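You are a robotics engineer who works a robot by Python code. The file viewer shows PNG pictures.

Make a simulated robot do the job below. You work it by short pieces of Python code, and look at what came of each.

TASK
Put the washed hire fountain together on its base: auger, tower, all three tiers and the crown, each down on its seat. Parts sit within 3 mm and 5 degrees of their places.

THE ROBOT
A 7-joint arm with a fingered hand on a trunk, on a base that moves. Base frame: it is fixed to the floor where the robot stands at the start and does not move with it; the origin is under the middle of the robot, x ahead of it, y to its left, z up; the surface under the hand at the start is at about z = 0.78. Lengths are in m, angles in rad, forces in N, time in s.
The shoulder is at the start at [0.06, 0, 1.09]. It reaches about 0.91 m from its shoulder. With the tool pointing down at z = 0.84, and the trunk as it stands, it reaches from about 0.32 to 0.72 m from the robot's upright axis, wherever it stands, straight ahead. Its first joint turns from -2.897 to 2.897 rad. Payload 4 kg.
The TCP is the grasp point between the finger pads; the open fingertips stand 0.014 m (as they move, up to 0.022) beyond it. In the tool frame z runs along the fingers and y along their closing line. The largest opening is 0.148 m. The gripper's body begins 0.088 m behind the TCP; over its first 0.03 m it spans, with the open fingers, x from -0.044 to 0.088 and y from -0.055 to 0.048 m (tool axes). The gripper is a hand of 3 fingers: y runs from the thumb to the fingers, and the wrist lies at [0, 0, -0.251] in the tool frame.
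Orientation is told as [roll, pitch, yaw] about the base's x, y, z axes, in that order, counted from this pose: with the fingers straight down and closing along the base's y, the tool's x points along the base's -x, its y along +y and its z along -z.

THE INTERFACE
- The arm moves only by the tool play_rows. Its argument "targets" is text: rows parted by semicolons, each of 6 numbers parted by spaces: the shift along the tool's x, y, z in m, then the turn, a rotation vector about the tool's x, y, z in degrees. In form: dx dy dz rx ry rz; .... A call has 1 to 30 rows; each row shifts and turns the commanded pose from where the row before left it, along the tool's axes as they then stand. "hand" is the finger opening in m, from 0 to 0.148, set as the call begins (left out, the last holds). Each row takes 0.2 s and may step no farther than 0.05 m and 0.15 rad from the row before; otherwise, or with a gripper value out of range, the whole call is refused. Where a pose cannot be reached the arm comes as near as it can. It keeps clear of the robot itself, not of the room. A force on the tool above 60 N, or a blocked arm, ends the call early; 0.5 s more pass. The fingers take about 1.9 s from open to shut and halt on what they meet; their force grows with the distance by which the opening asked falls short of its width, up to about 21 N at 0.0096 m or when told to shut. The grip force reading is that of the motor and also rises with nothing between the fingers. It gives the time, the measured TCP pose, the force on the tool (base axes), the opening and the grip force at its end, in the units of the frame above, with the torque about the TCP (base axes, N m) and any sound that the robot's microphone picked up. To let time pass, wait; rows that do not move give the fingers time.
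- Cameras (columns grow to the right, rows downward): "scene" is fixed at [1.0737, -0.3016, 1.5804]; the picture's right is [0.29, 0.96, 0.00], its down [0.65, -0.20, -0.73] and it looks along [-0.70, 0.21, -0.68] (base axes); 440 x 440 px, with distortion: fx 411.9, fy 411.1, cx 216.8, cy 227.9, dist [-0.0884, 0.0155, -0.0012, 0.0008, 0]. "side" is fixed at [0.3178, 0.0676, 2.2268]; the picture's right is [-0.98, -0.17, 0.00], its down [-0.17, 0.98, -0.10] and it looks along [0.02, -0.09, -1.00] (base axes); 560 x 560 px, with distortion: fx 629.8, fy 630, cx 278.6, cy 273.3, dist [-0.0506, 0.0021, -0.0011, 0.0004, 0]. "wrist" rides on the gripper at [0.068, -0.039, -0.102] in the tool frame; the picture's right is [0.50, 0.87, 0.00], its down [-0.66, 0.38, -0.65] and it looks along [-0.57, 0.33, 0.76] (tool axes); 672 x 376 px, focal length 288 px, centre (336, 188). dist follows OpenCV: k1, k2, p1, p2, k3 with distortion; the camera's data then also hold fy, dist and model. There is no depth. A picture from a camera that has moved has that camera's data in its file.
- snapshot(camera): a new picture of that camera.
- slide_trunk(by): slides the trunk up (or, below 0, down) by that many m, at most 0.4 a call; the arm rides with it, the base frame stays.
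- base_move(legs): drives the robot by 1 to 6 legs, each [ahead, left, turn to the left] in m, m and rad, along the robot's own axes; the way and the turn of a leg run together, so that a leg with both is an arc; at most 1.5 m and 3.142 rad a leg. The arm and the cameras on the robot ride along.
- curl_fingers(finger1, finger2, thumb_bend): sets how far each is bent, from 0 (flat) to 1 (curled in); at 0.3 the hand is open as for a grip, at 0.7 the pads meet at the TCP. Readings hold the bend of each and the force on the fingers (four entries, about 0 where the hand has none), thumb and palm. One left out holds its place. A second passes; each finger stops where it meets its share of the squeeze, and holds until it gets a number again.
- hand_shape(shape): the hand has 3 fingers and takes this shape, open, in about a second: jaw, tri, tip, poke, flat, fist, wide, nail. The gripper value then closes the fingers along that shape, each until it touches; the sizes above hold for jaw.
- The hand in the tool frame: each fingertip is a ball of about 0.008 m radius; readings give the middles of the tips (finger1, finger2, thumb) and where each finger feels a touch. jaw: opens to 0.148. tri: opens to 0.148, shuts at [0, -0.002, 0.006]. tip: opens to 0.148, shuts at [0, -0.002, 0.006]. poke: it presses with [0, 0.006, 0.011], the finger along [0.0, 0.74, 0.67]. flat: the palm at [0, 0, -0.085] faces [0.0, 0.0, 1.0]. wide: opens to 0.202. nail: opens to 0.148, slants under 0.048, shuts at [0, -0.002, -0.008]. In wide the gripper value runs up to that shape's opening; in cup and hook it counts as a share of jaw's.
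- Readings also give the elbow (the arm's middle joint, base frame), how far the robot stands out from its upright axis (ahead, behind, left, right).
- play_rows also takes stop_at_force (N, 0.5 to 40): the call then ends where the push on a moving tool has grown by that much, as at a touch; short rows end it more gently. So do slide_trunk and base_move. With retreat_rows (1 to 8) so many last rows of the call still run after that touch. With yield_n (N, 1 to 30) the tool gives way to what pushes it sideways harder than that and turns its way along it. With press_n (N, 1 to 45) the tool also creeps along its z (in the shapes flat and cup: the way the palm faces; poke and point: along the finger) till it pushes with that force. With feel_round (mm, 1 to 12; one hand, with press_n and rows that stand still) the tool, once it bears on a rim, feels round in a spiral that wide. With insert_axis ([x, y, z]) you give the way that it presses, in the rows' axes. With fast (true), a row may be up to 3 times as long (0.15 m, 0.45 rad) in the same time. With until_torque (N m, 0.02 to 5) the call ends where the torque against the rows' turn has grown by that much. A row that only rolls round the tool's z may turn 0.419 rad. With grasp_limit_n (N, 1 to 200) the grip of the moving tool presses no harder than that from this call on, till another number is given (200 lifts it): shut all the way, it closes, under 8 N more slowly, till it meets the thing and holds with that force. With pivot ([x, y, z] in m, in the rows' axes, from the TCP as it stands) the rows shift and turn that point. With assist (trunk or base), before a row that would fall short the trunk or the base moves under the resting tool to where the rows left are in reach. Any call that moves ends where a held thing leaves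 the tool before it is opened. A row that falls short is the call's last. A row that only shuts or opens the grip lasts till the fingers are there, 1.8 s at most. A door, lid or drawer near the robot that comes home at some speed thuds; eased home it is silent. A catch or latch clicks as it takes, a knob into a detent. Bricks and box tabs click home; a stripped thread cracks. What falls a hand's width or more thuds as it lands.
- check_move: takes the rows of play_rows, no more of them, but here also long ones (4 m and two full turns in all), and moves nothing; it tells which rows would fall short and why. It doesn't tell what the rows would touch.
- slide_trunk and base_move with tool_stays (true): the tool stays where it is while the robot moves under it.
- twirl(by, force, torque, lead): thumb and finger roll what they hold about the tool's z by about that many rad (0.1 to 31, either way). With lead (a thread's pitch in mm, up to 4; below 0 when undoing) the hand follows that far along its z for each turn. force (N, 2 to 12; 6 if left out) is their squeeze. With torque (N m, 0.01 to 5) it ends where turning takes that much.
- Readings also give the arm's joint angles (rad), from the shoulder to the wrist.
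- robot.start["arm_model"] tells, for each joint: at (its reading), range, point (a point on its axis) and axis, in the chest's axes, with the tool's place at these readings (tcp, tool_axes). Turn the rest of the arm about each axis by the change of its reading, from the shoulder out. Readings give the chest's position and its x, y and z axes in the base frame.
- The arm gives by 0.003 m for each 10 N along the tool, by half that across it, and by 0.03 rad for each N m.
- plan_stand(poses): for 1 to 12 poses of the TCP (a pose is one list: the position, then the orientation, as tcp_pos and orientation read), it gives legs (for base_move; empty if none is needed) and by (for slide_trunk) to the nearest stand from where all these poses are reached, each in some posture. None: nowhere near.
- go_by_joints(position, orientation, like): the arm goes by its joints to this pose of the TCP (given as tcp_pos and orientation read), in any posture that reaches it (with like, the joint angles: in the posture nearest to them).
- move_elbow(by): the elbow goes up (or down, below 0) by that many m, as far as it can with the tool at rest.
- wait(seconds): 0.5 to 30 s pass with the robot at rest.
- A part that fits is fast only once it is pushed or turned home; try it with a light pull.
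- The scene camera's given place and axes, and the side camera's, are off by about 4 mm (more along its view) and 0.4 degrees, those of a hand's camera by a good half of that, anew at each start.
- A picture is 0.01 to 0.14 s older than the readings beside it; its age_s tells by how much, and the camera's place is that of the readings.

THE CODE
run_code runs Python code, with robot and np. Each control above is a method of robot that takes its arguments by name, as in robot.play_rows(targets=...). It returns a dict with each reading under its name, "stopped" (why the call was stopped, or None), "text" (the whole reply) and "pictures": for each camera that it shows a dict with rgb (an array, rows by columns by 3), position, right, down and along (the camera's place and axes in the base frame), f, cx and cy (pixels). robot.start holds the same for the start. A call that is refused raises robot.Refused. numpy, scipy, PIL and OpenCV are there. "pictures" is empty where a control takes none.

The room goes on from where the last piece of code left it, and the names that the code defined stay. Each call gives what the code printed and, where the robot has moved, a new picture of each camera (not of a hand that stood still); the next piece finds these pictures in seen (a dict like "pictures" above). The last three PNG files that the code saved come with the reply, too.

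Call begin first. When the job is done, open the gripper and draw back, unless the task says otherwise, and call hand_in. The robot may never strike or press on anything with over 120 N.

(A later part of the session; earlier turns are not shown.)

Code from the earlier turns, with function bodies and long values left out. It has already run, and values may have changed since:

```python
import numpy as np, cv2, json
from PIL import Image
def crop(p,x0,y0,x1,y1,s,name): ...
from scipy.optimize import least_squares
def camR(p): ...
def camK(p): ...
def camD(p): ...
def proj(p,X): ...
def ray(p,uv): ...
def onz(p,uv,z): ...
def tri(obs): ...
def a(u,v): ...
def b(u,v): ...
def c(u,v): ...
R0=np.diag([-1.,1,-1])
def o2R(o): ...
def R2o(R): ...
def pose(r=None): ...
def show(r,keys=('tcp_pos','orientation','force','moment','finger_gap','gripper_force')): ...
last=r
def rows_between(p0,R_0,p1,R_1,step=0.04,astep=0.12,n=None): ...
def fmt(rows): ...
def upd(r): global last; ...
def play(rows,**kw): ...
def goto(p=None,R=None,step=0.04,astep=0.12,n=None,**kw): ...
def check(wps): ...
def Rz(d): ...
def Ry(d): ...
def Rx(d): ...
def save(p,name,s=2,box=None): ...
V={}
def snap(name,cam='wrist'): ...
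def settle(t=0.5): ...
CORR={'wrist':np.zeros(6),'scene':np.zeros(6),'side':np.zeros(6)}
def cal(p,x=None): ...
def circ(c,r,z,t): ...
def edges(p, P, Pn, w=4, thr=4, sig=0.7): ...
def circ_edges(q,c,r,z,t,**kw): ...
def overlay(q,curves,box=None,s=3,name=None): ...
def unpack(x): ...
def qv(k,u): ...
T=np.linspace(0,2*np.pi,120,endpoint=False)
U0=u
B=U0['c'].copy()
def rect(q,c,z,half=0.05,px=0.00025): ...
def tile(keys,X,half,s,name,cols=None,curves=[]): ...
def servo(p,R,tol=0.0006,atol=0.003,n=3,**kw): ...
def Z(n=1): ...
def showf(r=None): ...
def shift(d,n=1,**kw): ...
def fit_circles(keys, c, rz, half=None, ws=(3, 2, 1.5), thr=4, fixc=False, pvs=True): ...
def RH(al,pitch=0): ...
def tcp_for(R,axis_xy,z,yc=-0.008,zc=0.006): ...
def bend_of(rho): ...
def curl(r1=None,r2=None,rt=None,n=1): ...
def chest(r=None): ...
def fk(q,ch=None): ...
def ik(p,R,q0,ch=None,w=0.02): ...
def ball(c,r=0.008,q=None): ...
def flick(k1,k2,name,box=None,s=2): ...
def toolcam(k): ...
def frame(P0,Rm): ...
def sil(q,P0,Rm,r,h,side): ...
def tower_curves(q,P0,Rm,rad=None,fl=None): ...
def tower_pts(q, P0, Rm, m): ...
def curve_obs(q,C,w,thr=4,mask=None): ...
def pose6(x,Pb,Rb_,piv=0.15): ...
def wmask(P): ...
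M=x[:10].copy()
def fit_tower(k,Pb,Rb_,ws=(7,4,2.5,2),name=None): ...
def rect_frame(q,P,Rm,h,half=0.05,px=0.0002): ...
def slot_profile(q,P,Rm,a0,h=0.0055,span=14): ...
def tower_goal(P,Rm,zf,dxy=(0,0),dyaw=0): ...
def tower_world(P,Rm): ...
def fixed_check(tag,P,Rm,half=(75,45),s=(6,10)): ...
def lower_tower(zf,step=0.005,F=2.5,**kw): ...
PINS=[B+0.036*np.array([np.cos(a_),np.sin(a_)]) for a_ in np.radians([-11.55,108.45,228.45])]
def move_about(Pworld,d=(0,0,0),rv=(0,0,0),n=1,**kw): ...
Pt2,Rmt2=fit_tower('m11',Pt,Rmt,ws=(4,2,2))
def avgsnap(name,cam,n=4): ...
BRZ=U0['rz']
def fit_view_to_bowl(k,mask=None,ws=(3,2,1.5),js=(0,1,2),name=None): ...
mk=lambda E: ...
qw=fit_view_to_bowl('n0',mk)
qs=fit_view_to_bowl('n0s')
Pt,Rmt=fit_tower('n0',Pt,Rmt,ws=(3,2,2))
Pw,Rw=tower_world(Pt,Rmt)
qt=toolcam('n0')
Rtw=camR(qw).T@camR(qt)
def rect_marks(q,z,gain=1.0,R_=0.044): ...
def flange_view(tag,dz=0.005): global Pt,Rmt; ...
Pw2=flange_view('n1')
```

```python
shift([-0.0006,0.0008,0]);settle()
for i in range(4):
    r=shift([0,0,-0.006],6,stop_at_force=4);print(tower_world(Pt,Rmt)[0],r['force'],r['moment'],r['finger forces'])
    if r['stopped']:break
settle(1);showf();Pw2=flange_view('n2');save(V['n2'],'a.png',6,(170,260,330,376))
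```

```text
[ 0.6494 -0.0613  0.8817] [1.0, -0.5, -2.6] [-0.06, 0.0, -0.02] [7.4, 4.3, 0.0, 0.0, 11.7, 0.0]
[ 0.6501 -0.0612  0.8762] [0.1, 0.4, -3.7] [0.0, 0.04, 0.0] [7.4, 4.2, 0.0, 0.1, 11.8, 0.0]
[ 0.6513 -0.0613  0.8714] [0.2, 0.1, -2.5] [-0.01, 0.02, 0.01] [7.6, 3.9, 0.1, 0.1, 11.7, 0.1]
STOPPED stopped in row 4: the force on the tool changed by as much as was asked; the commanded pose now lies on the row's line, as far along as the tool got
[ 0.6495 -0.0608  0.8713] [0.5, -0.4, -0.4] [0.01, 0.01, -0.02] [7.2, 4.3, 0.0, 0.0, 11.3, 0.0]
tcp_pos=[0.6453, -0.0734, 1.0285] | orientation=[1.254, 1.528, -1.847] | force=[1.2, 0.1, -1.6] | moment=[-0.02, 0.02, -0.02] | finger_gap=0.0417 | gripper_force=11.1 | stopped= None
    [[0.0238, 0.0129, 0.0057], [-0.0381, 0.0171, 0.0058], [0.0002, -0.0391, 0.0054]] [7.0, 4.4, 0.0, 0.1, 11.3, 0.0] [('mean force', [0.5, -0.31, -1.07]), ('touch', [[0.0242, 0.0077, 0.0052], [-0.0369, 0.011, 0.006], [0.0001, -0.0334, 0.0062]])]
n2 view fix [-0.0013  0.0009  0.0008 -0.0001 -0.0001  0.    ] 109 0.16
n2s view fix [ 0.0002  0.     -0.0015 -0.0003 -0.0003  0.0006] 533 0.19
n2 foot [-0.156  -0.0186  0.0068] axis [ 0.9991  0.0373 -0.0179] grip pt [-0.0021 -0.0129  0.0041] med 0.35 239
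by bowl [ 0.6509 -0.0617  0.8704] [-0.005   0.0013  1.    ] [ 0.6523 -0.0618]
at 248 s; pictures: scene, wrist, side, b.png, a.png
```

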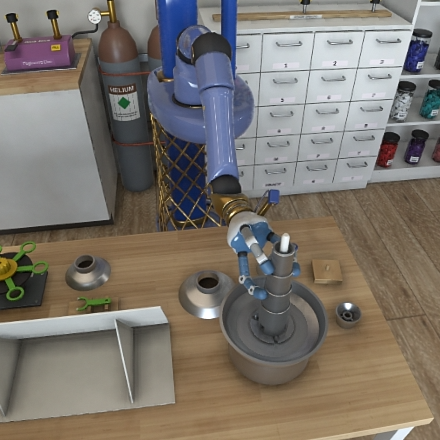

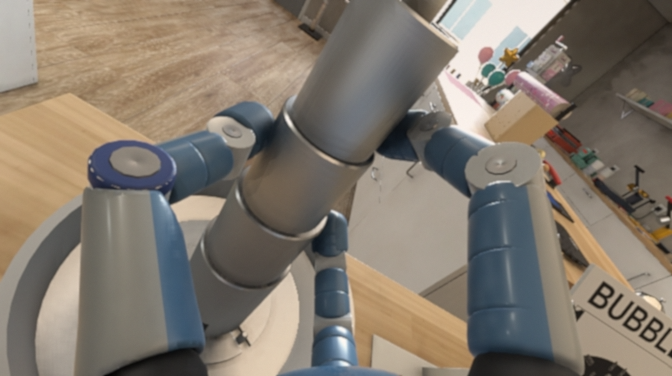

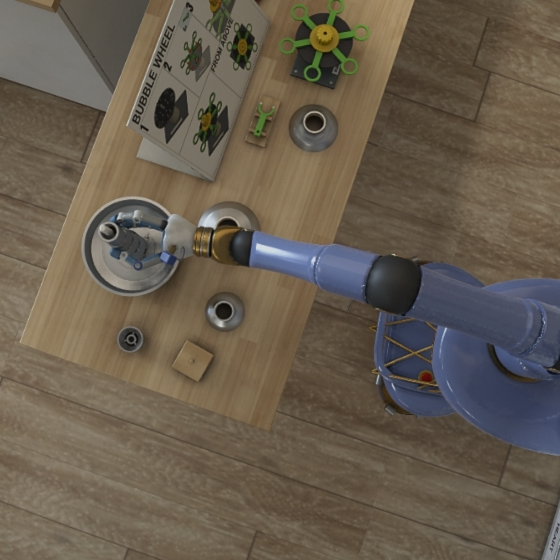

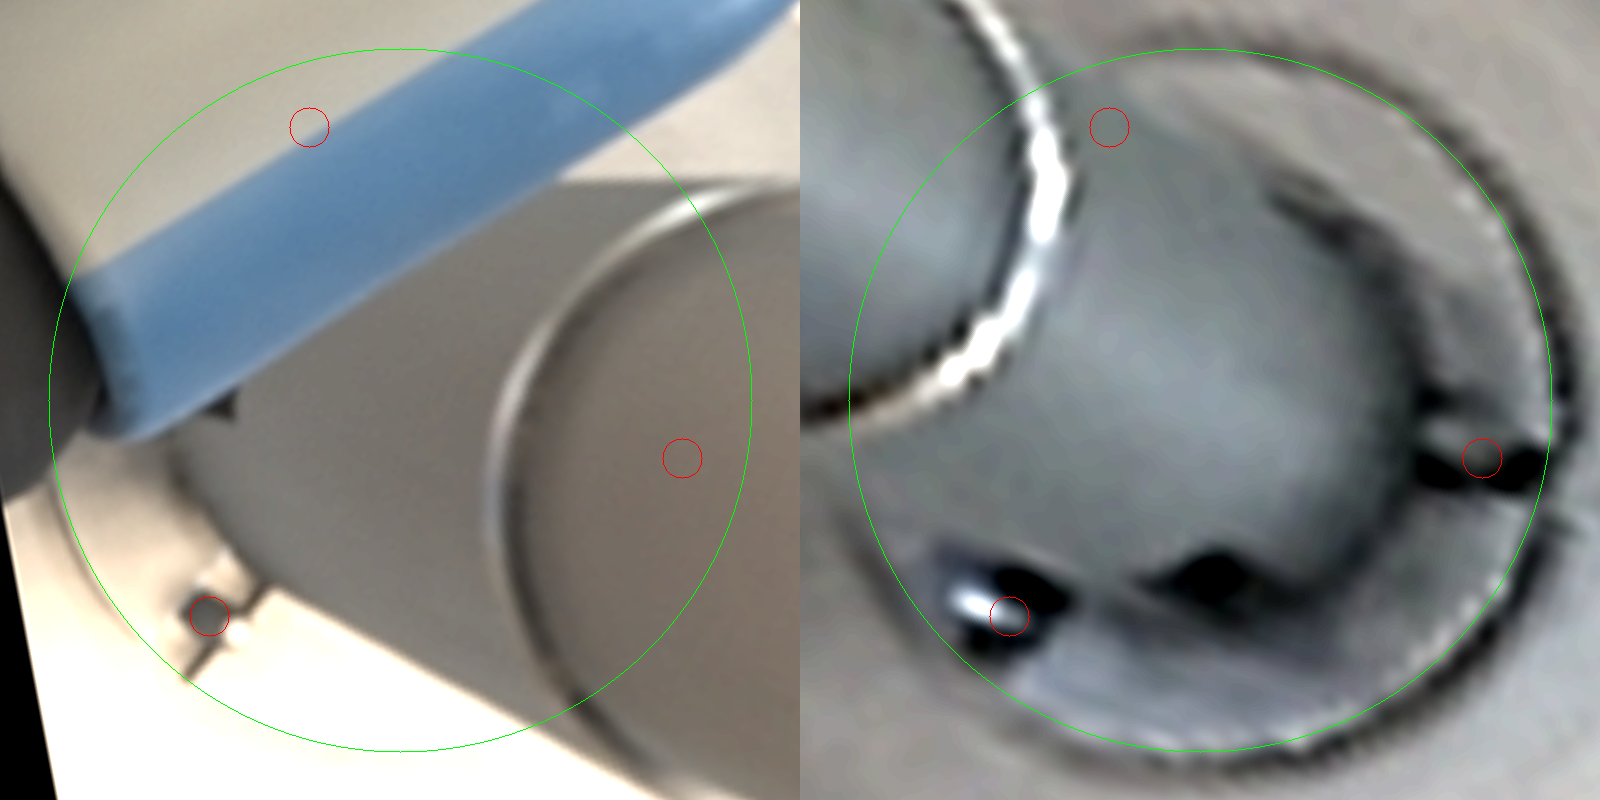

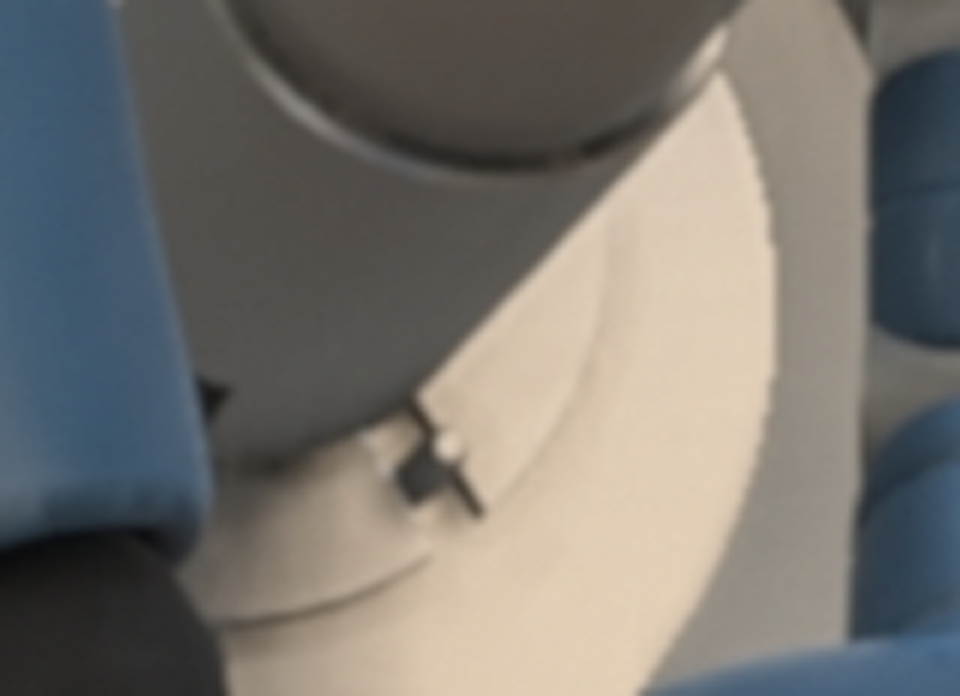

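```python
shift([0.001,0,-0.0007]);settle();showf()
curl(0.046,0.058,0.044);showf()
curl(0.075,0.08,0.07,2);showf()
p0,R_=pose();goto(p0-0.10*R_[:,2],R_,step=0.012,stop_at_force=4);showf()
goto(p0-0.12*R_[:,2]+[0,0,0.05],R_,step=0.02);settle();snap('o0');snap('o0s','scene');snap('o0t','side')
Pw=np.r_[B,0.870]
for k,nm,h_,s_ in(('o0s','b.png',80,6),('o0','a.png',180,3)):
    q=cal(V[k]);C=tower_curves(q,Pw,np.eye(3),M[:4],M[4:6])+[Pw+circ([0,0],0.0145,0.2225,T[::2]),circ(B,0.0036,1.126,T[::6])]
    tile([k],Pw+[0,0,0.13],h_,s_,nm,curves=C)
```

```text
tcp_pos=[0.646, -0.0735, 1.0282] | orientation=[1.247, 1.53, -1.854] | force=[1.0, -1.2, 0.8] | moment=[0.02, 0.07, -0.01] | finger_gap=0.0417 | gripper_force=11.1 | stopped= None
    [[0.0238, 0.0129, 0.0057], [-0.0381, 0.0171, 0.0058], [-0.0003, -0.0375, 0.0061]] [7.2, 4.4, 0.1, 0.0, 11.1, 0.0] [('mean force', [0.56, -0.51, 0.28]), ('touch', [[0.0245, 0.0077, 0.0049], [-0.0371, 0.0105, 0.0063], [0.0004, -0.0328, 0.0064]])]
tcp_pos=[0.6478, -0.074, 1.0266] | orientation=[1.256, 1.528, -1.843] | force=[-1.0, 0.1, -0.2] | moment=[-0.01, 0.01, 0.01] | finger_gap=0.0643 | gripper_force=0.1 | stopped= None
    [[0.0395, 0.0232, 0.0068], [-0.0511, 0.029, 0.0058], [0.0001, -0.0451, 0.0059]] [0.1, 0.0, 0.0, 0.1, 0.0, 0.0] [('mean force', [0.25, -0.09, 0.03])]
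tcp_pos=[0.6478, -0.074, 1.0267] | orientation=[1.258, 1.528, -1.843] | force=[-0.7, -0.2, 0.1] | moment=[0.01, 0.04, 0.02] | finger_gap=0.1127 | gripper_force=0.0 | stopped= None
    [[0.0662, 0.0379, 0.0064], [-0.0685, 0.0395, 0.0056], [-0.0002, -0.0707, 0.0055]] [0.1, 0.0, 0.1, 0.0, 0.0, 0.1] [('mean force', [0.16, 0.15, 0.17])]
tcp_pos=[0.5447, -0.0779, 1.0293] | orientation=[1.252, 1.528, -1.845] | force=[0.0, 0.1, -0.1] | moment=[-0.01, 0.01, 0.01] | finger_gap=0.1127 | gripper_force=0.1 | stopped= None
    [[0.0662, 0.0379, 0.0064], [-0.0685, 0.0395, 0.0056], [-0.0002, -0.0707, 0.0055]] [0.0, 0.0, 0.0, 0.0, 0.1, 0.0] []
at 258 s; pictures: scene, wrist, side, b.png, a.png
```

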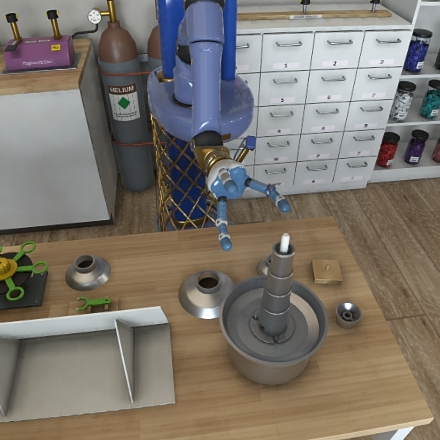

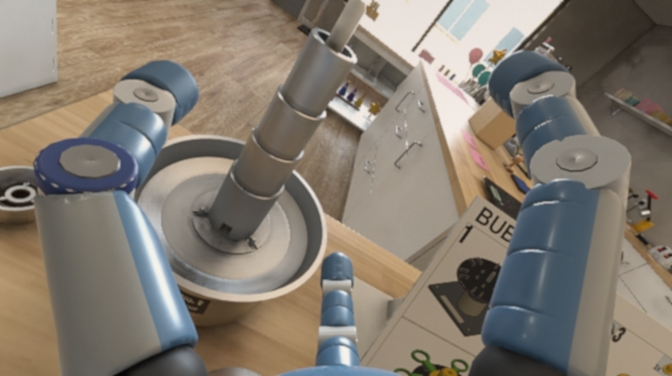

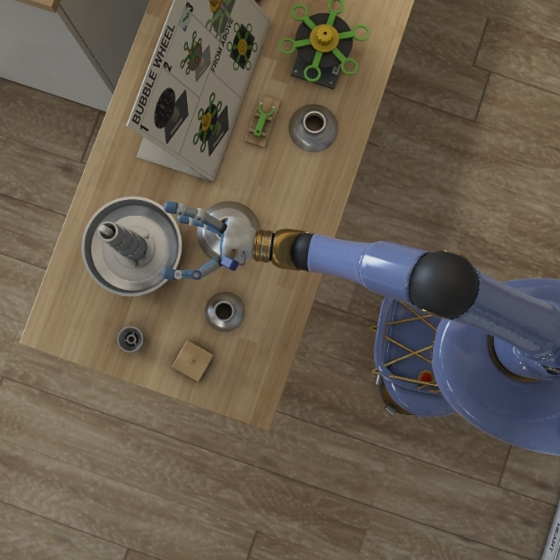

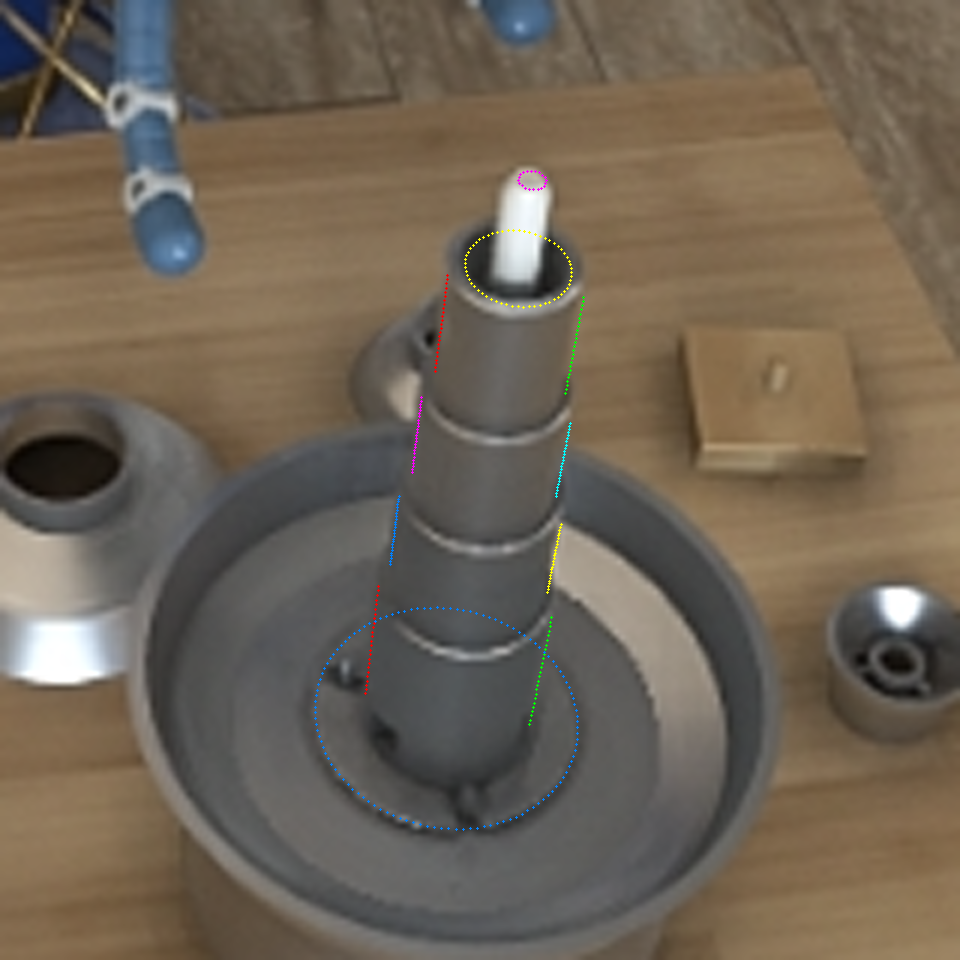

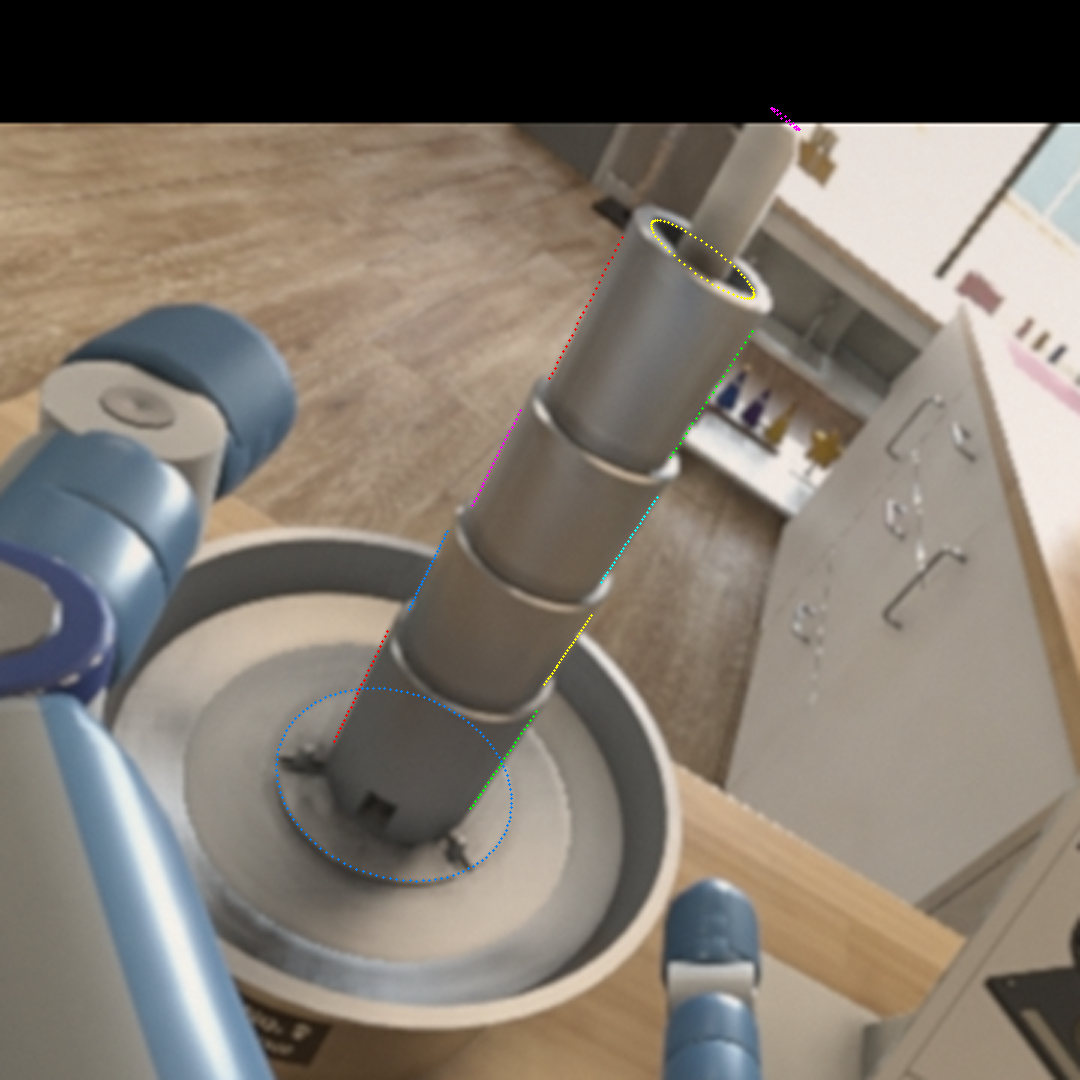

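```python
goto([0.42,-0.06,1.15],RH(3,30));goto([0.30,-0.06,1.12],RH(0,90));show(last);print(last['joint angles'])
upd(robot.hand_shape(shape='wide'))
upd(robot.base_move(legs=[[0.21,0,0]],tool_stays=True));print(last['text'])
snap('p0t','side');snap('p0s','scene')
save(V['p0t'],'a.png',4,(160,80,360,350))
```

```text
tcp_pos=[0.2999, -0.0596, 1.1207] | orientation=[0.005, 0.0, -3.14] | force=[0.8, 0.0, -0.3] | moment=[0.01, 0.01, -0.02] | finger_gap=0.1127 | gripper_force=0.0 | stopped= None
[0.911, 0.723, 1.265, 1.517, -0.696, 1.412, 1.962]
clock: 268.4
tcp_pos: [0.3022, -0.0609, 1.1192]
orientation: [0.007, 0.0, -3.142]
force: [0.3, 0.3, -0.1]
moment: [-0.01, -0.01, 0.01]
finger_gap: 0.2
gripper_force: 0.1
shape: wide
bend: [0.07, 0.04, 0.0]
finger forces: [0.0, 0.0, 0.1, 0.0, 0.0, 0.0]
fingertips: [[0.0928, 0.0544, -0.0113], [-0.0962, 0.0559, -0.0116], [-0.0004, -0.1081, -0.0133]]
joint angles: [1.922, 0.592, 2.087, 2.244, -0.538, 1.265, 1.997]
elbow: [0.0042, -0.1748, 1.4392]
trunk travel left (down, up): [-0.584, 0.006]
robot x, y, heading: [-0.0278, 0.0007, 0.003]
stands out: [0.435, 0.307, 0.307, 0.265]
chest position: [-0.026, -0.0008, 1.1491]
chest axes: [[1.0, -0.0015, -0.0003], [0.0015, 1.0, 0.0], [0.0003, 0.0, 1.0]]
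at 268 s; pictures: scene, wrist, side, a.png
```

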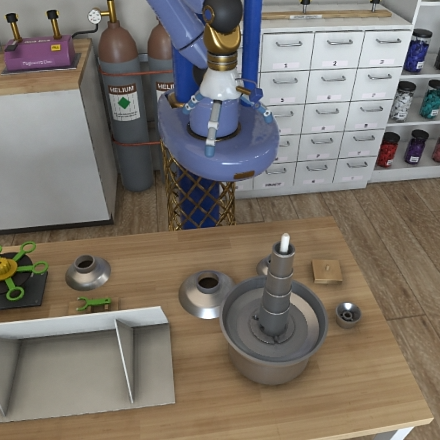

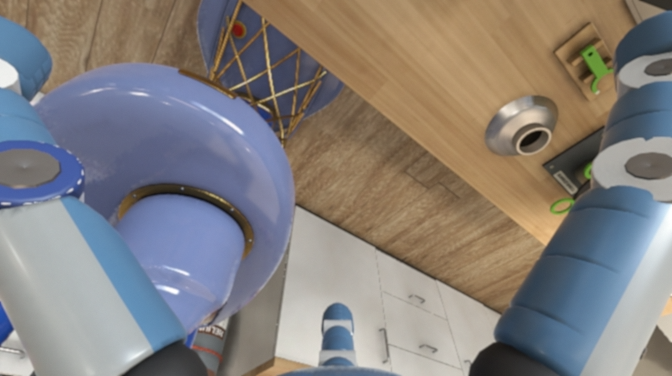

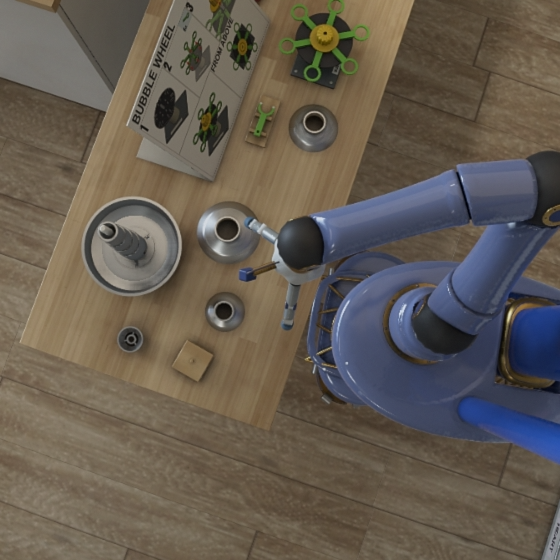

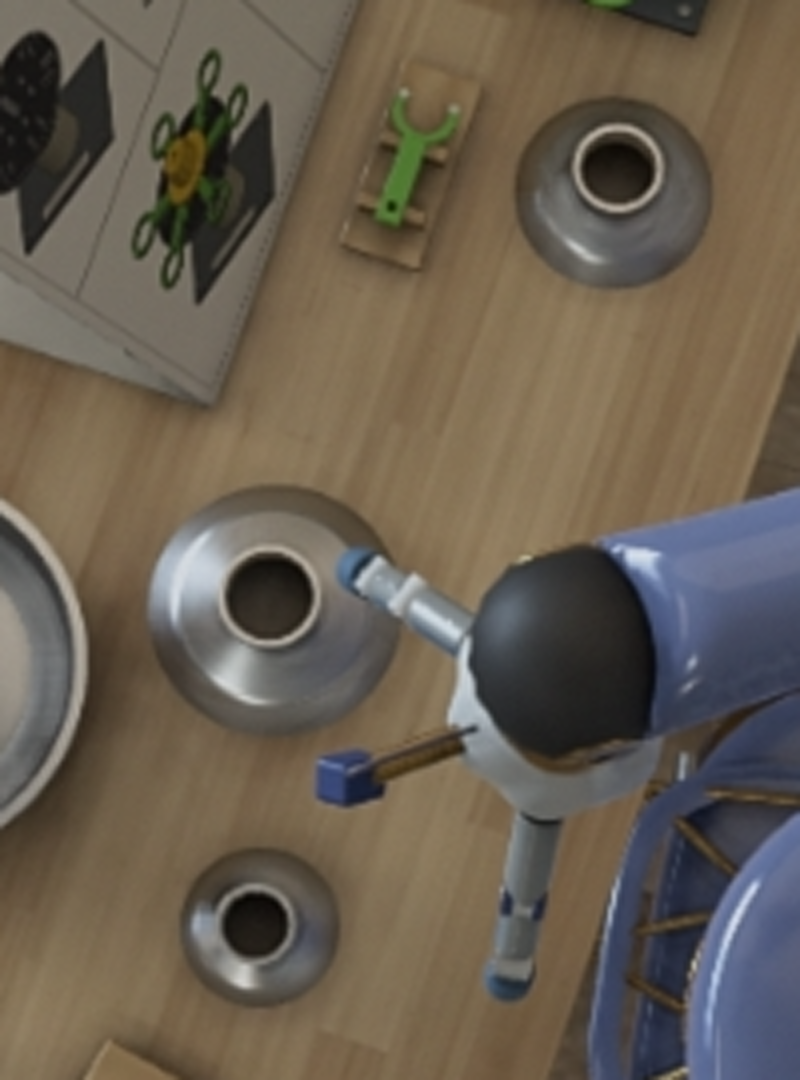

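```python
def repost(p,R,like,go=True):
    p=np.array(p,float);qn,e=ik(p,R,like);q0=np.array(last['joint angles']);out=[fk(q0+(qn-q0)*s_) for s_ in np.linspace(0,1,15)]
    P=np.array([o[0] for o in out]);dmin=np.min(np.linalg.norm(P[:,:2]-B,axis=1))
    print('repost',qn.round(2),round(e,4),'zmin',P[:,2].min().round(3),'dist to tower',dmin.round(3),'x',P[:,0].min().round(2),P[:,0].max().round(2),'y',P[:,1].min().round(2),P[:,1].max().round(2))
    if go and e<0.01 and (dmin>0.17 or P[:,2].min()>1.2):
        upd(robot.go_by_joints(position=p.tolist(),orientation=R2o(R).tolist(),like=qn.tolist()));print(last['joint angles'],last['stopped'])
    else: print('not moved')
repost([0.42,-0.10,1.12],Rz(-90)@R0,[0.2,0.2,0,1.9,0,1.0,-0.3])
q=cal(V['p0t']);T1=onz(q,(160+(270+.5)/4-.5,80+(597+.5)/4-.5),0.829);T2=onz(q,(160+(618+.5)/4-.5,80+(168+.5)/4-.5),0.825);T3=onz(q,(160+(256+.5)/4-.5,80+(923+.5)/4-.5),0.82);print(T1,T2,T3)
for i,(yaw,z,o) in enumerate([(-100,0.925,0.04),(-30,0.925,0.07),(40,0.925,0.03)]):
    R=Rz(yaw)@R0;off=R@np.array([0.068,-0.039,0]);off=off/np.linalg.norm(off)*o
    goto(np.r_[T1[:2]+off[:2],z],R,astep=0.14);settle();show(last);snap(f'q{i}')
Image.fromarray(cv2.resize(np.vstack([V[f'q{i}']['rgb'][:260,140:540] for i in range(3)]),None,fx=2,fy=2,interpolation=cv2.INTER_CUBIC)).save('a.png')
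```

```text
repost [ 0.22  0.16 -0.03  1.85  0.01  1.13 -0.26] 0.0 zmin 1.05 dist to tower 0.235 x 0.3 0.42 y -0.1 -0.05
[0.227, 0.166, -0.028, 1.845, 0.007, 1.134, -0.262] None
[ 0.4651 -0.1442  0.829 ] [ 0.3149 -0.4253  0.825 ] [0.44   0.0368 0.82  ]
tcp_pos=[0.4522, -0.1077, 0.9266] | orientation=[0.001, -0.002, -1.746] | force=[-0.4, 0.0, -0.8] | moment=[0.0, 0.02, -0.02] | finger_gap=0.2 | gripper_force=0.0 | stopped= None
tcp_pos=[0.3948, -0.1435, 0.923] | orientation=[0.005, -0.004, -0.527] | force=[0.3, -0.4, 0.0] | moment=[-0.04, 0.02, 0.01] | finger_gap=0.2 | gripper_force=0.1 | stopped= None
tcp_pos=[0.4558, -0.1725, 0.9264] | orientation=[0.004, 0.004, 0.698] | force=[0.2, -0.7, -0.2] | moment=[0.0, -0.02, 0.02] | finger_gap=0.2 | gripper_force=0.1 | stopped= None
at 279 s; pictures: scene, wrist, side, a.png
```

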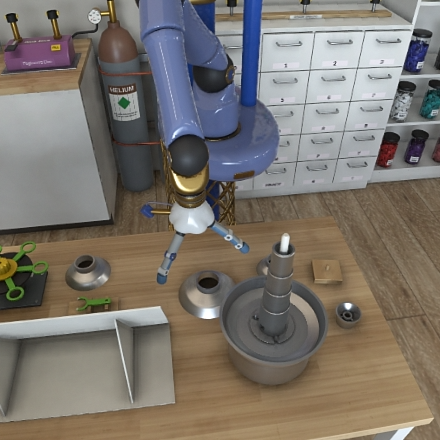

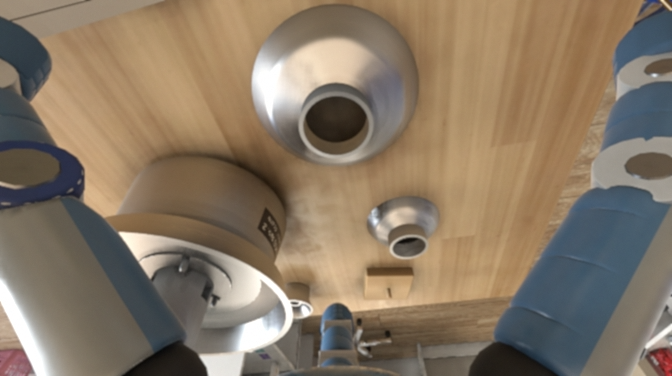

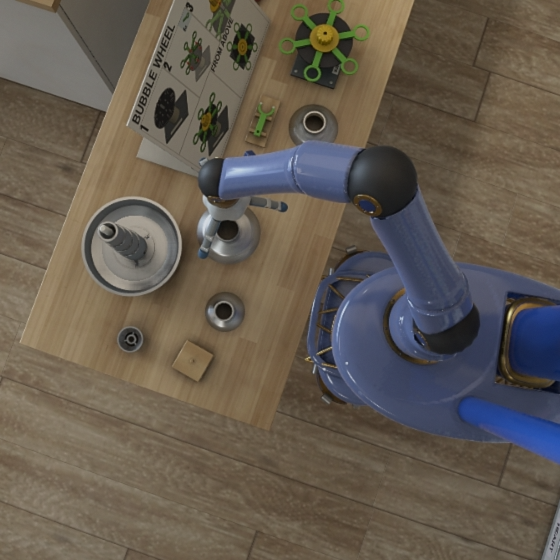

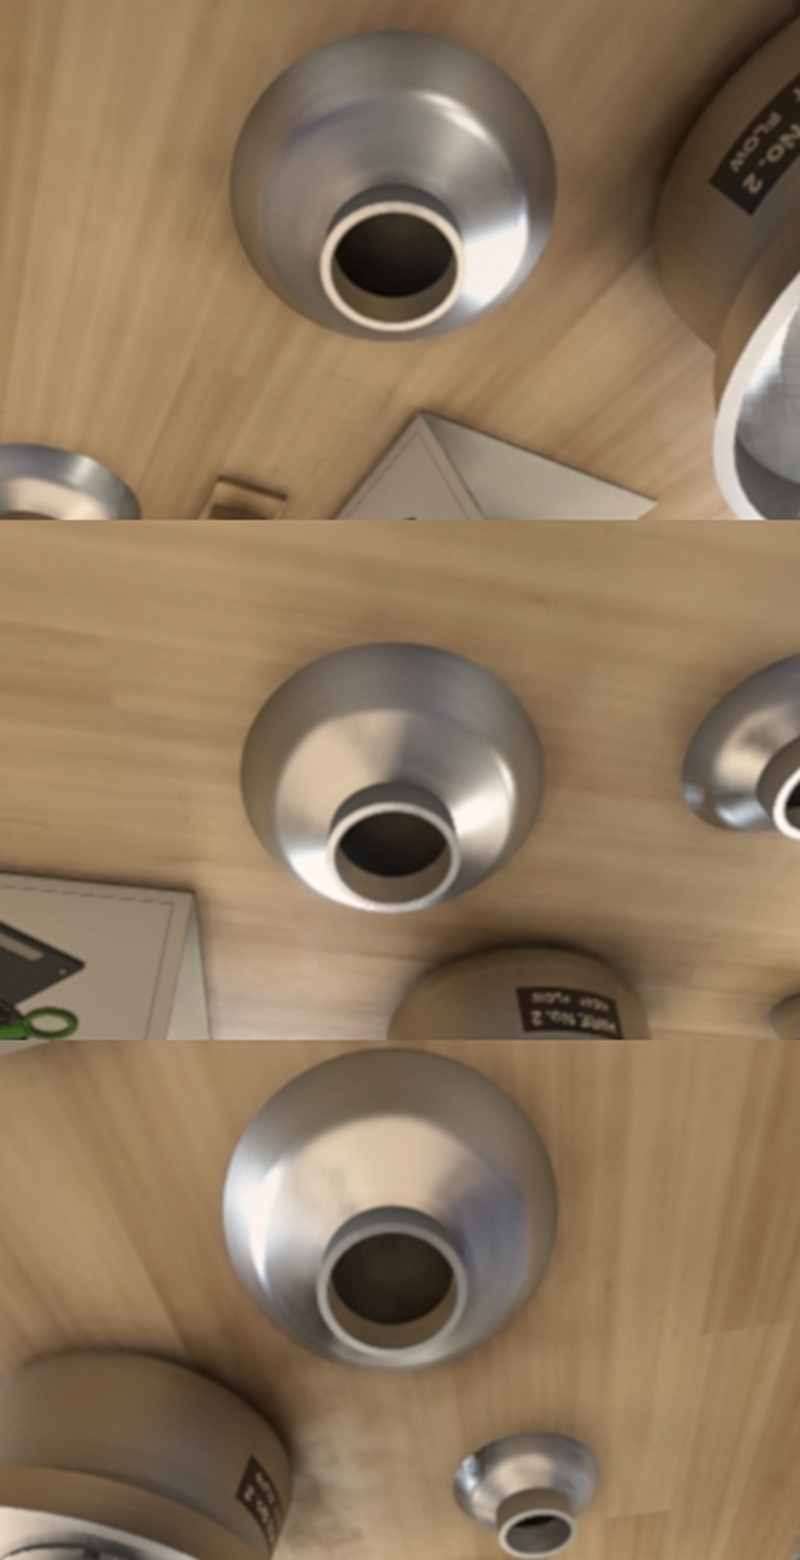

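```python
rz0=[(0.071,0.781),(0.0288,0.833),(0.0255,0.833),(0.029,0.816),(0.0255,0.811),(0.056,0.801)]
tile(['q0','q1','q2'],[T1[0],T1[1],0.81],95,3,'a.png',curves=[circ(T1,r_,z_,T[::2]) for r_,z_ in rz0])
c_,rz_,Qs=fit_circles(['q0','q1','q2'],T1[:2],rz0[:1],ws=(5,3,2))
c_,rz_,Qs=fit_circles(['q0','q1','q2'],c_,[tuple(rz_[0])]+rz0[1:],half=[None,'far',None,'near','far','near'],ws=(3,2,2,1.5),thr=2)
T1=c_;RZ1=rz_
tile(Qs,[T1[0],T1[1],0.81],95,3,'b.png',curves=[circ(T1,r_,z_,T[::2]) for r_,z_ in rz_]);
```

```text
c [ 0.4658 -0.1435] rz [[0.0741, 0.7792]] med 0.16
c [ 0.4659 -0.1439] rz [[0.0742, 0.7791], [0.0281, 0.8308], [0.025, 0.8292], [0.0284, 0.8116], [0.0257, 0.8085], [0.0573, 0.8058]] med 0.18
at 279 s; pictures: a.png, b.png
```

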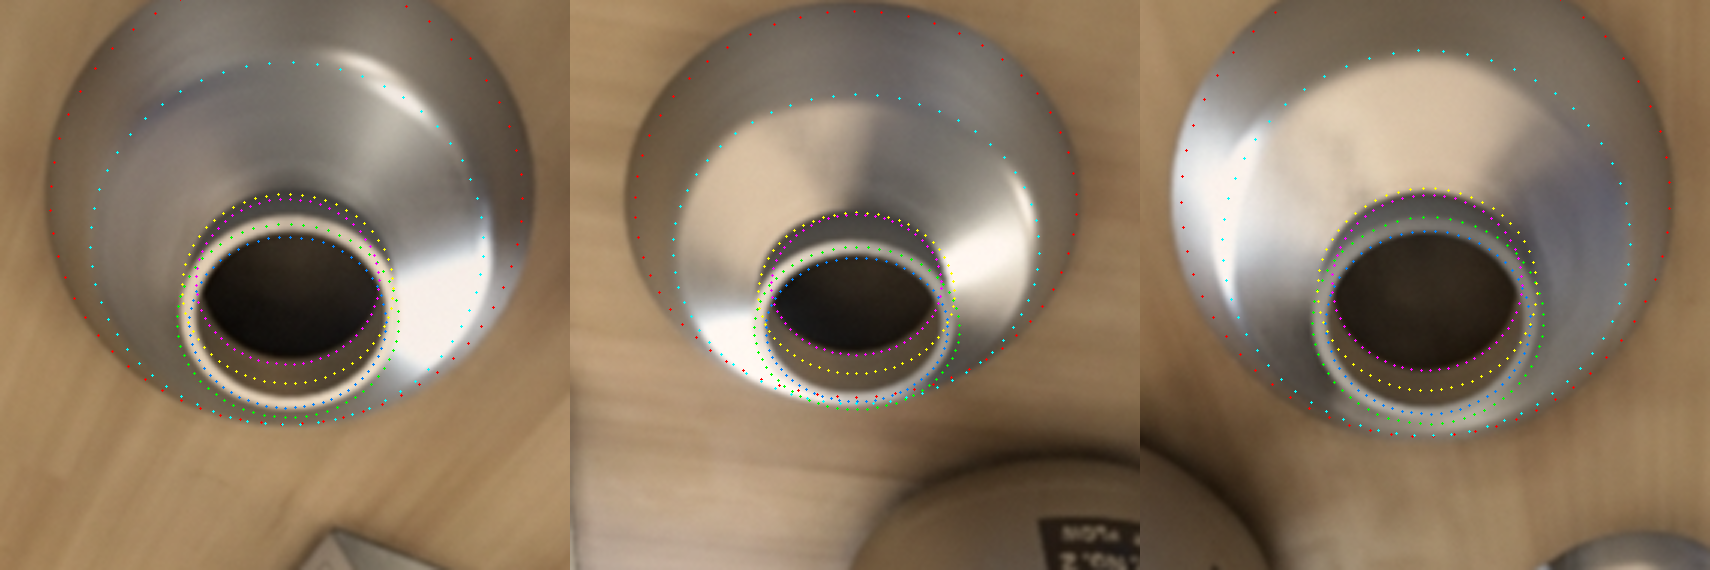

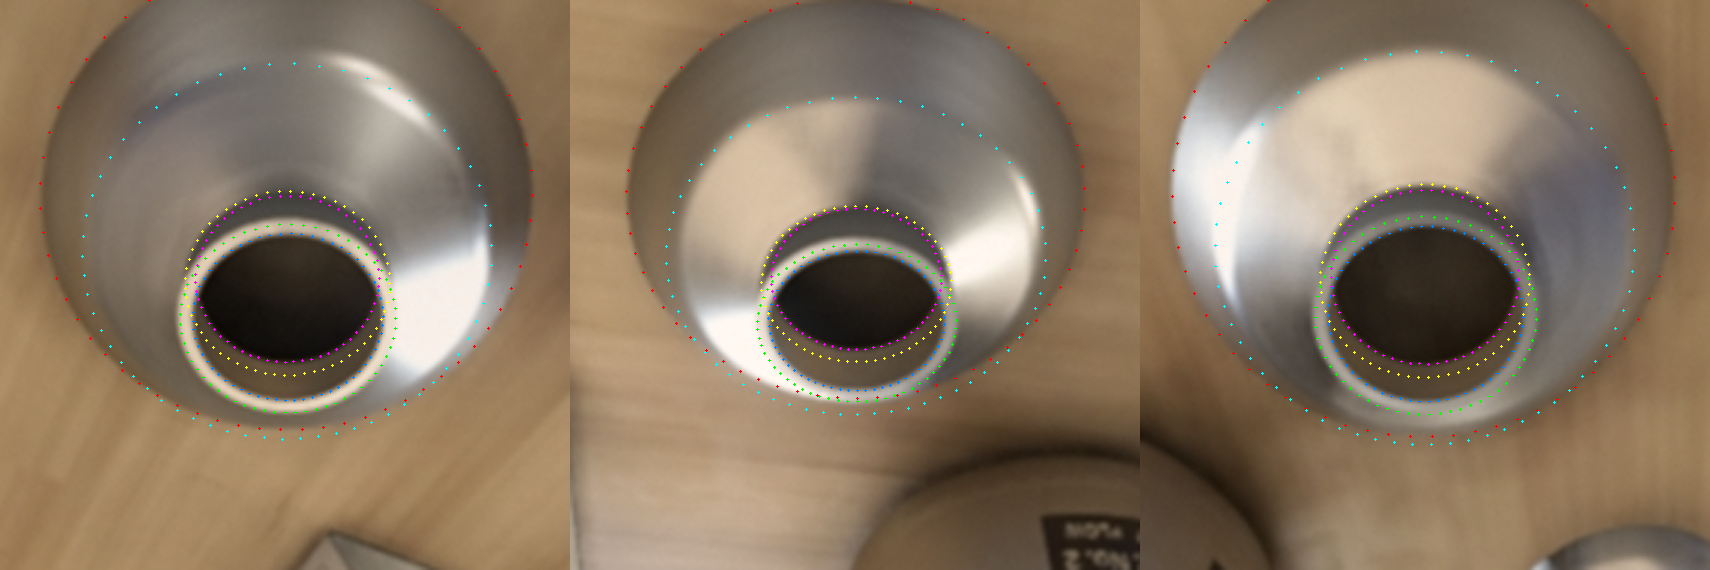

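```python
def RT(al,th): return Rz(al)@Ry(-th)@Rz(-90)@R0
def pinch_pose(c,z,al,th,rn):
    R=RT(al,th);off=np.array([0,(rn+0.008)/np.sqrt(3),0.006]);return np.r_[c[:2],z]-R@off,R,off
def tips_world():
    p,R=pose();return np.array([p+R@np.array(t) for t in last['fingertips']])
p1,R1,off1=pinch_pose(T1,0.8225,-9,18,0.0292);print(p1)
goto([0.44,-0.15,0.96],Rz(-30)@R0,astep=0.14);goto(p1+[0,0,0.09],R1,astep=0.14)
for i in range(3): upd(robot.curl_fingers(finger1=bend_of(0.058),finger2=bend_of(0.058),thumb_bend=0.0))
showf();print(last['joint angles'])
goto(p1+[0,0,0.02],R1,step=0.015);servo(p1+[0,0,0.02],R1,n=2)
goto(p1,R1,step=0.005,stop_at_force=3);servo(p1,R1,n=2);showf();print(tips_world())
snap('r0');snap('r0s','scene')
RZ1=np.array([(0.0742,0.7795),(0.0292,0.8297),(0.0254,0.8297),(0.0257,0.8085)])
q=cal(V['r0']);overlay(q,[circ(T1,r_,z_,T[::2]) for r_,z_ in RZ1]+[ball(t,q=q) for t in tips_world()],s=2,name='a.png')
tile(['r0s'],[T1[0]-0.03,T1[1],0.84],70,6,'b.png');
```

```text
[ 0.4439 -0.1404  0.8216]
tcp_pos=[0.4428, -0.1414, 0.9104] | orientation=[0.313, -0.001, -1.722] | force=[-0.3, -0.3, 0.4] | moment=[-0.05, 0.01, -0.04] | finger_gap=0.1358 | gripper_force=0.2 | stopped= None
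    [[0.0494, 0.0288, 0.006], [-0.0506, 0.0291, 0.0064], [-0.0005, -0.1114, -0.0138]] [0.0, 0.0, 0.0, 0.0, 0.1, 0.0] [('mean force', [0.06, -0.04, -0.34])]
[0.445, 0.49, 0.089, 2.225, 0.206, 0.124, -0.426]
tcp_pos=[0.4447, -0.1403, 0.8218] | orientation=[0.315, -0.003, -1.724] | force=[-0.2, 1.0, 0.0] | moment=[0.01, 0.02, 0.01] | finger_gap=0.1358 | gripper_force=0.1 | stopped= None
    [[0.0494, 0.0288, 0.006], [-0.0506, 0.0291, 0.0064], [-0.0005, -0.1114, -0.0138]] [0.0, 0.0, 0.1, 0.1, 0.1, 0.0] [('mean force', [-0.08, -0.24, -0.2])]
[[ 0.4811 -0.0959  0.8249]
 [ 0.4663 -0.1948  0.8249]
 [ 0.3357 -0.124   0.8004]]
at 295 s; pictures: scene, wrist, side, a.png, b.png
```

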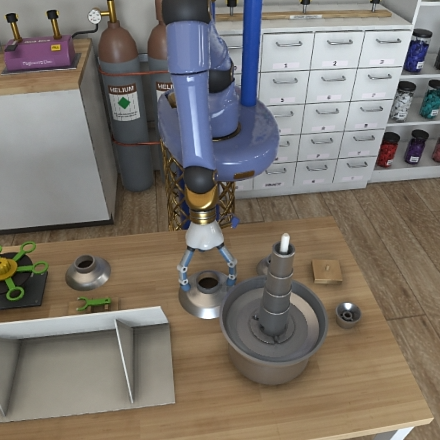

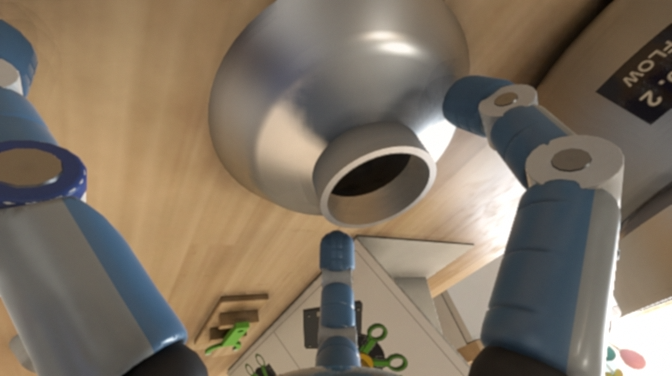

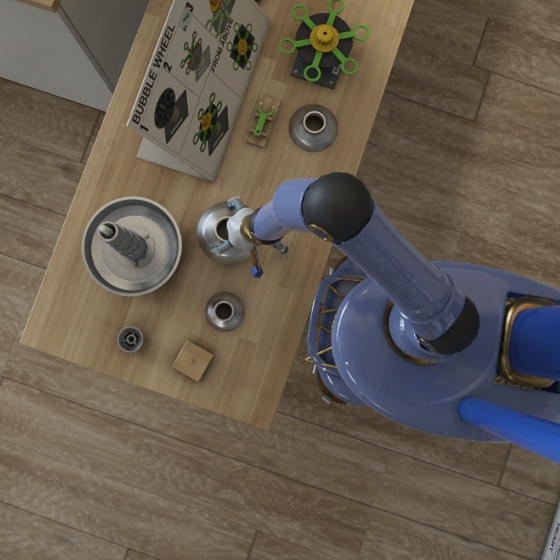

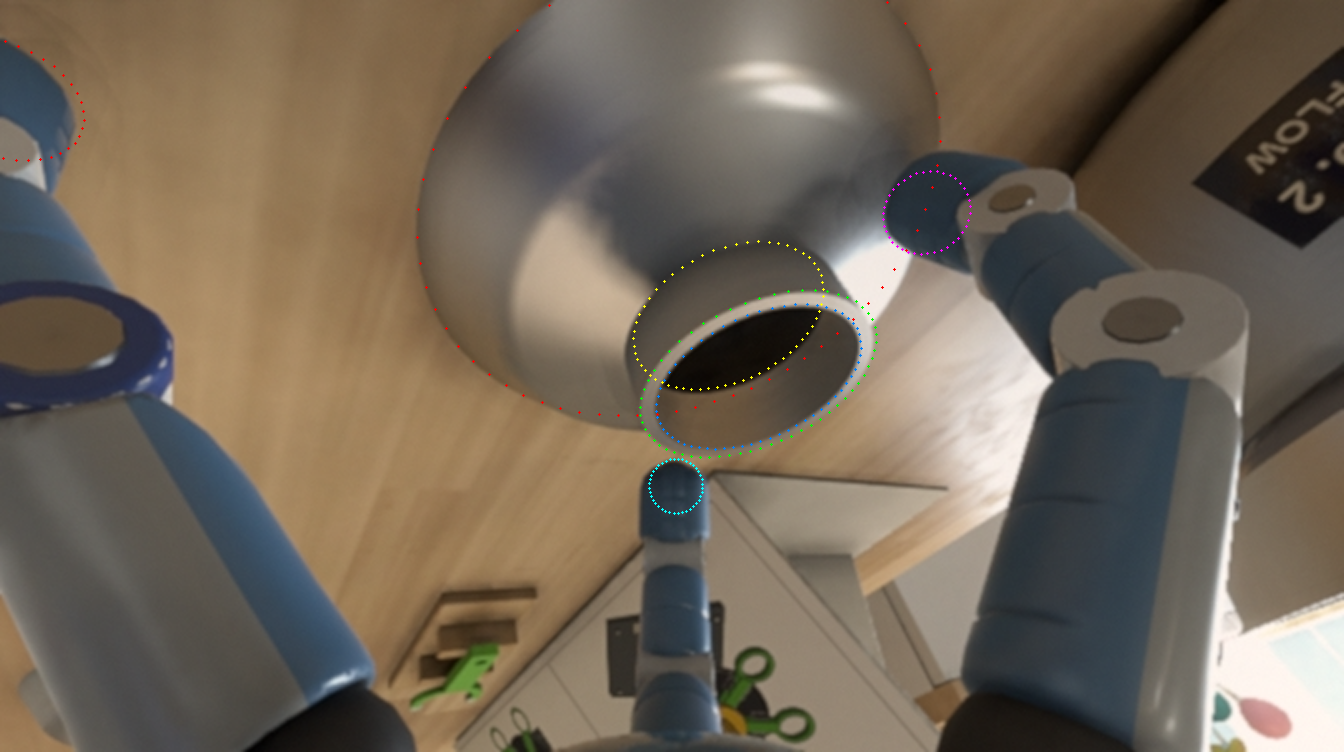

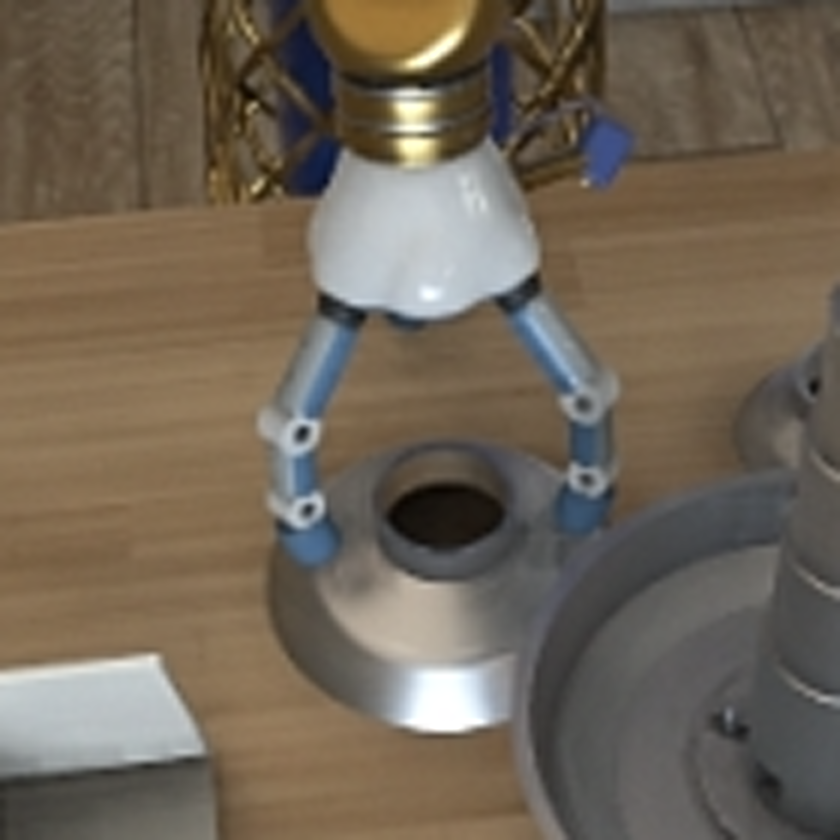

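```python
def tier_pts(q,P,Rm,G):
    # G: rim r, neck outer r, inner r, height of top over rim, bore length ; P = centre of neck top
    c=Rm.T@(q['position']-P);a0=np.arctan2(c[1],c[0]);f=lambda r_,h,a_,b_,n:P+circ([0,0],r_,h,a0+np.radians(np.linspace(a_,b_,n)))@Rm.T
    return [f(G[0],-G[3],-115,115,80),f(G[1],0,-180,180,90),f(G[2],0,-180,180,90),f(G[2],-G[4],125,235,25)]
def fit_tier(k,Pb,Rb_,G,ws=(6,3,2,1.5),name=None,q=None,freeG=False,quiet=False):
    q=q or toolcam(k);x=np.r_[np.zeros(5),G];G=np.array(G)
    for w in ws:
        O=curve_obs(q,tier_pts(q,*pose6(x,Pb,Rb_,0),x[5:]),w,thr=2.5)
        if w>2.5: # wide search: skip the thin rim's two edges being confused
            O[1]=(O[1][0]&False,)+O[1][1:]
        def res(x): return np.concatenate([(((proj(q,X)-E)*N).sum(1))[ok] for X,(ok,E,N) in zip(tier_pts(q,*pose6(x,Pb,Rb_,0),x[5:]),O)]+[(x[5:]-G)/(2e-4 if freeG else 1e-6)])
        s=least_squares(res,x,loss='cauchy',f_scale=max(0.4,w/4),x_scale=0.001);x=s.x
    P,Rm=pose6(x,Pb,Rb_,0)
    if not quiet: print(k,'top',P,'axis',Rm[:,2],'theta',np.degrees(np.arctan2(Rm[1,2],-Rm[2,2])).round(1),'med',np.median(np.abs(s.fun)).round(2),len(s.fun),x[5:] if freeG else '')
    if name: overlay(q,tier_pts(q,P,Rm,x[5:]),box=(150,0,560,300),s=3,name=name)
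    return (P,Rm,x[5:]) if freeG else (P,Rm)
G1=np.array([0.0742,0.0290,0.0253,0.0502,0.0205])
p0,R_=pose();Pk,Rk=R_.T@(np.r_[T1,0.8297]-p0),R_.T;print(Pk,Rk[:,2])
Pk,Rk,G1=fit_tier('r0',Pk,Rk,G1,ws=(2.5,2,1.5),freeG=True);print('pinch centre in tool',Pk-0.0072*Rk[:,2])
def pinch(rho0,steps=6,d=0.002,F=5):
    r1=r2=rho0
    for i in range(steps):
        curl(r1,r2);ff=last['finger forces'];print(round(r1,4),round(r2,4),last['fingertips'][:2],ff[:2],last['mean force'],last.get('touch'))
        if min(ff[:2])>F:break
        t1,t2=ff[0]>0.25,ff[1]>0.25
        if t1==t2: r1-=d;r2-=d
        elif t1: r2-=d
        else: r1-=d
    return r1,r2
rr=pinch(0.046,steps=5)
snap('r1');Pk1,Rk1=fit_tier('r1',Pk,Rk,G1,name='a.png')
```

```text
[-0.0003  0.0229 -0.0009] [-0.003   0.3098 -0.9508]
r0 top [-0.0004  0.0229  0.    ] axis [-0.0034  0.3102 -0.9507] theta 18.1 med 0.17 244 [0.0746 0.0289 0.0253 0.0502 0.0197]
pinch centre in tool [-0.0004  0.0207  0.0069]
0.046 0.046 [[0.0403, 0.0226, 0.0058], [-0.0413, 0.0238, 0.0064]] [0.1, 0.2] [0.09, 0.13, 0.2] None
0.044 0.044 [[0.0394, 0.0226, 0.0063], [-0.039, 0.0231, 0.006]] [0.0, 0.0] [0.15, 0.19, -0.16] None
0.042 0.042 [[0.0369, 0.0225, 0.0063], [-0.0368, 0.0219, 0.0057]] [0.1, 0.0] [0.01, 0.0, 0.05] None
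0.04 0.04 [[0.0352, 0.0203, 0.0052], [-0.036, 0.0201, 0.007]] [0.6, 0.2] [-0.08, 0.05, -0.1] [[0.0287, 0.021, 0.0064], None, None]
0.04 0.038 [[0.0356, 0.0196, 0.0053], [-0.0344, 0.0185, 0.0055]] [1.4, 1.0] [0.31, 0.05, -0.14] [[0.0305, 0.0213, 0.0051], [-0.0271, 0.018, 0.0059], None]
r1 top [ 0.0008  0.0225 -0.0003] axis [-0.0028  0.3106 -0.9506] theta 18.1 med 0.17 248
at 300 s; pictures: scene, wrist, side, a.png
```

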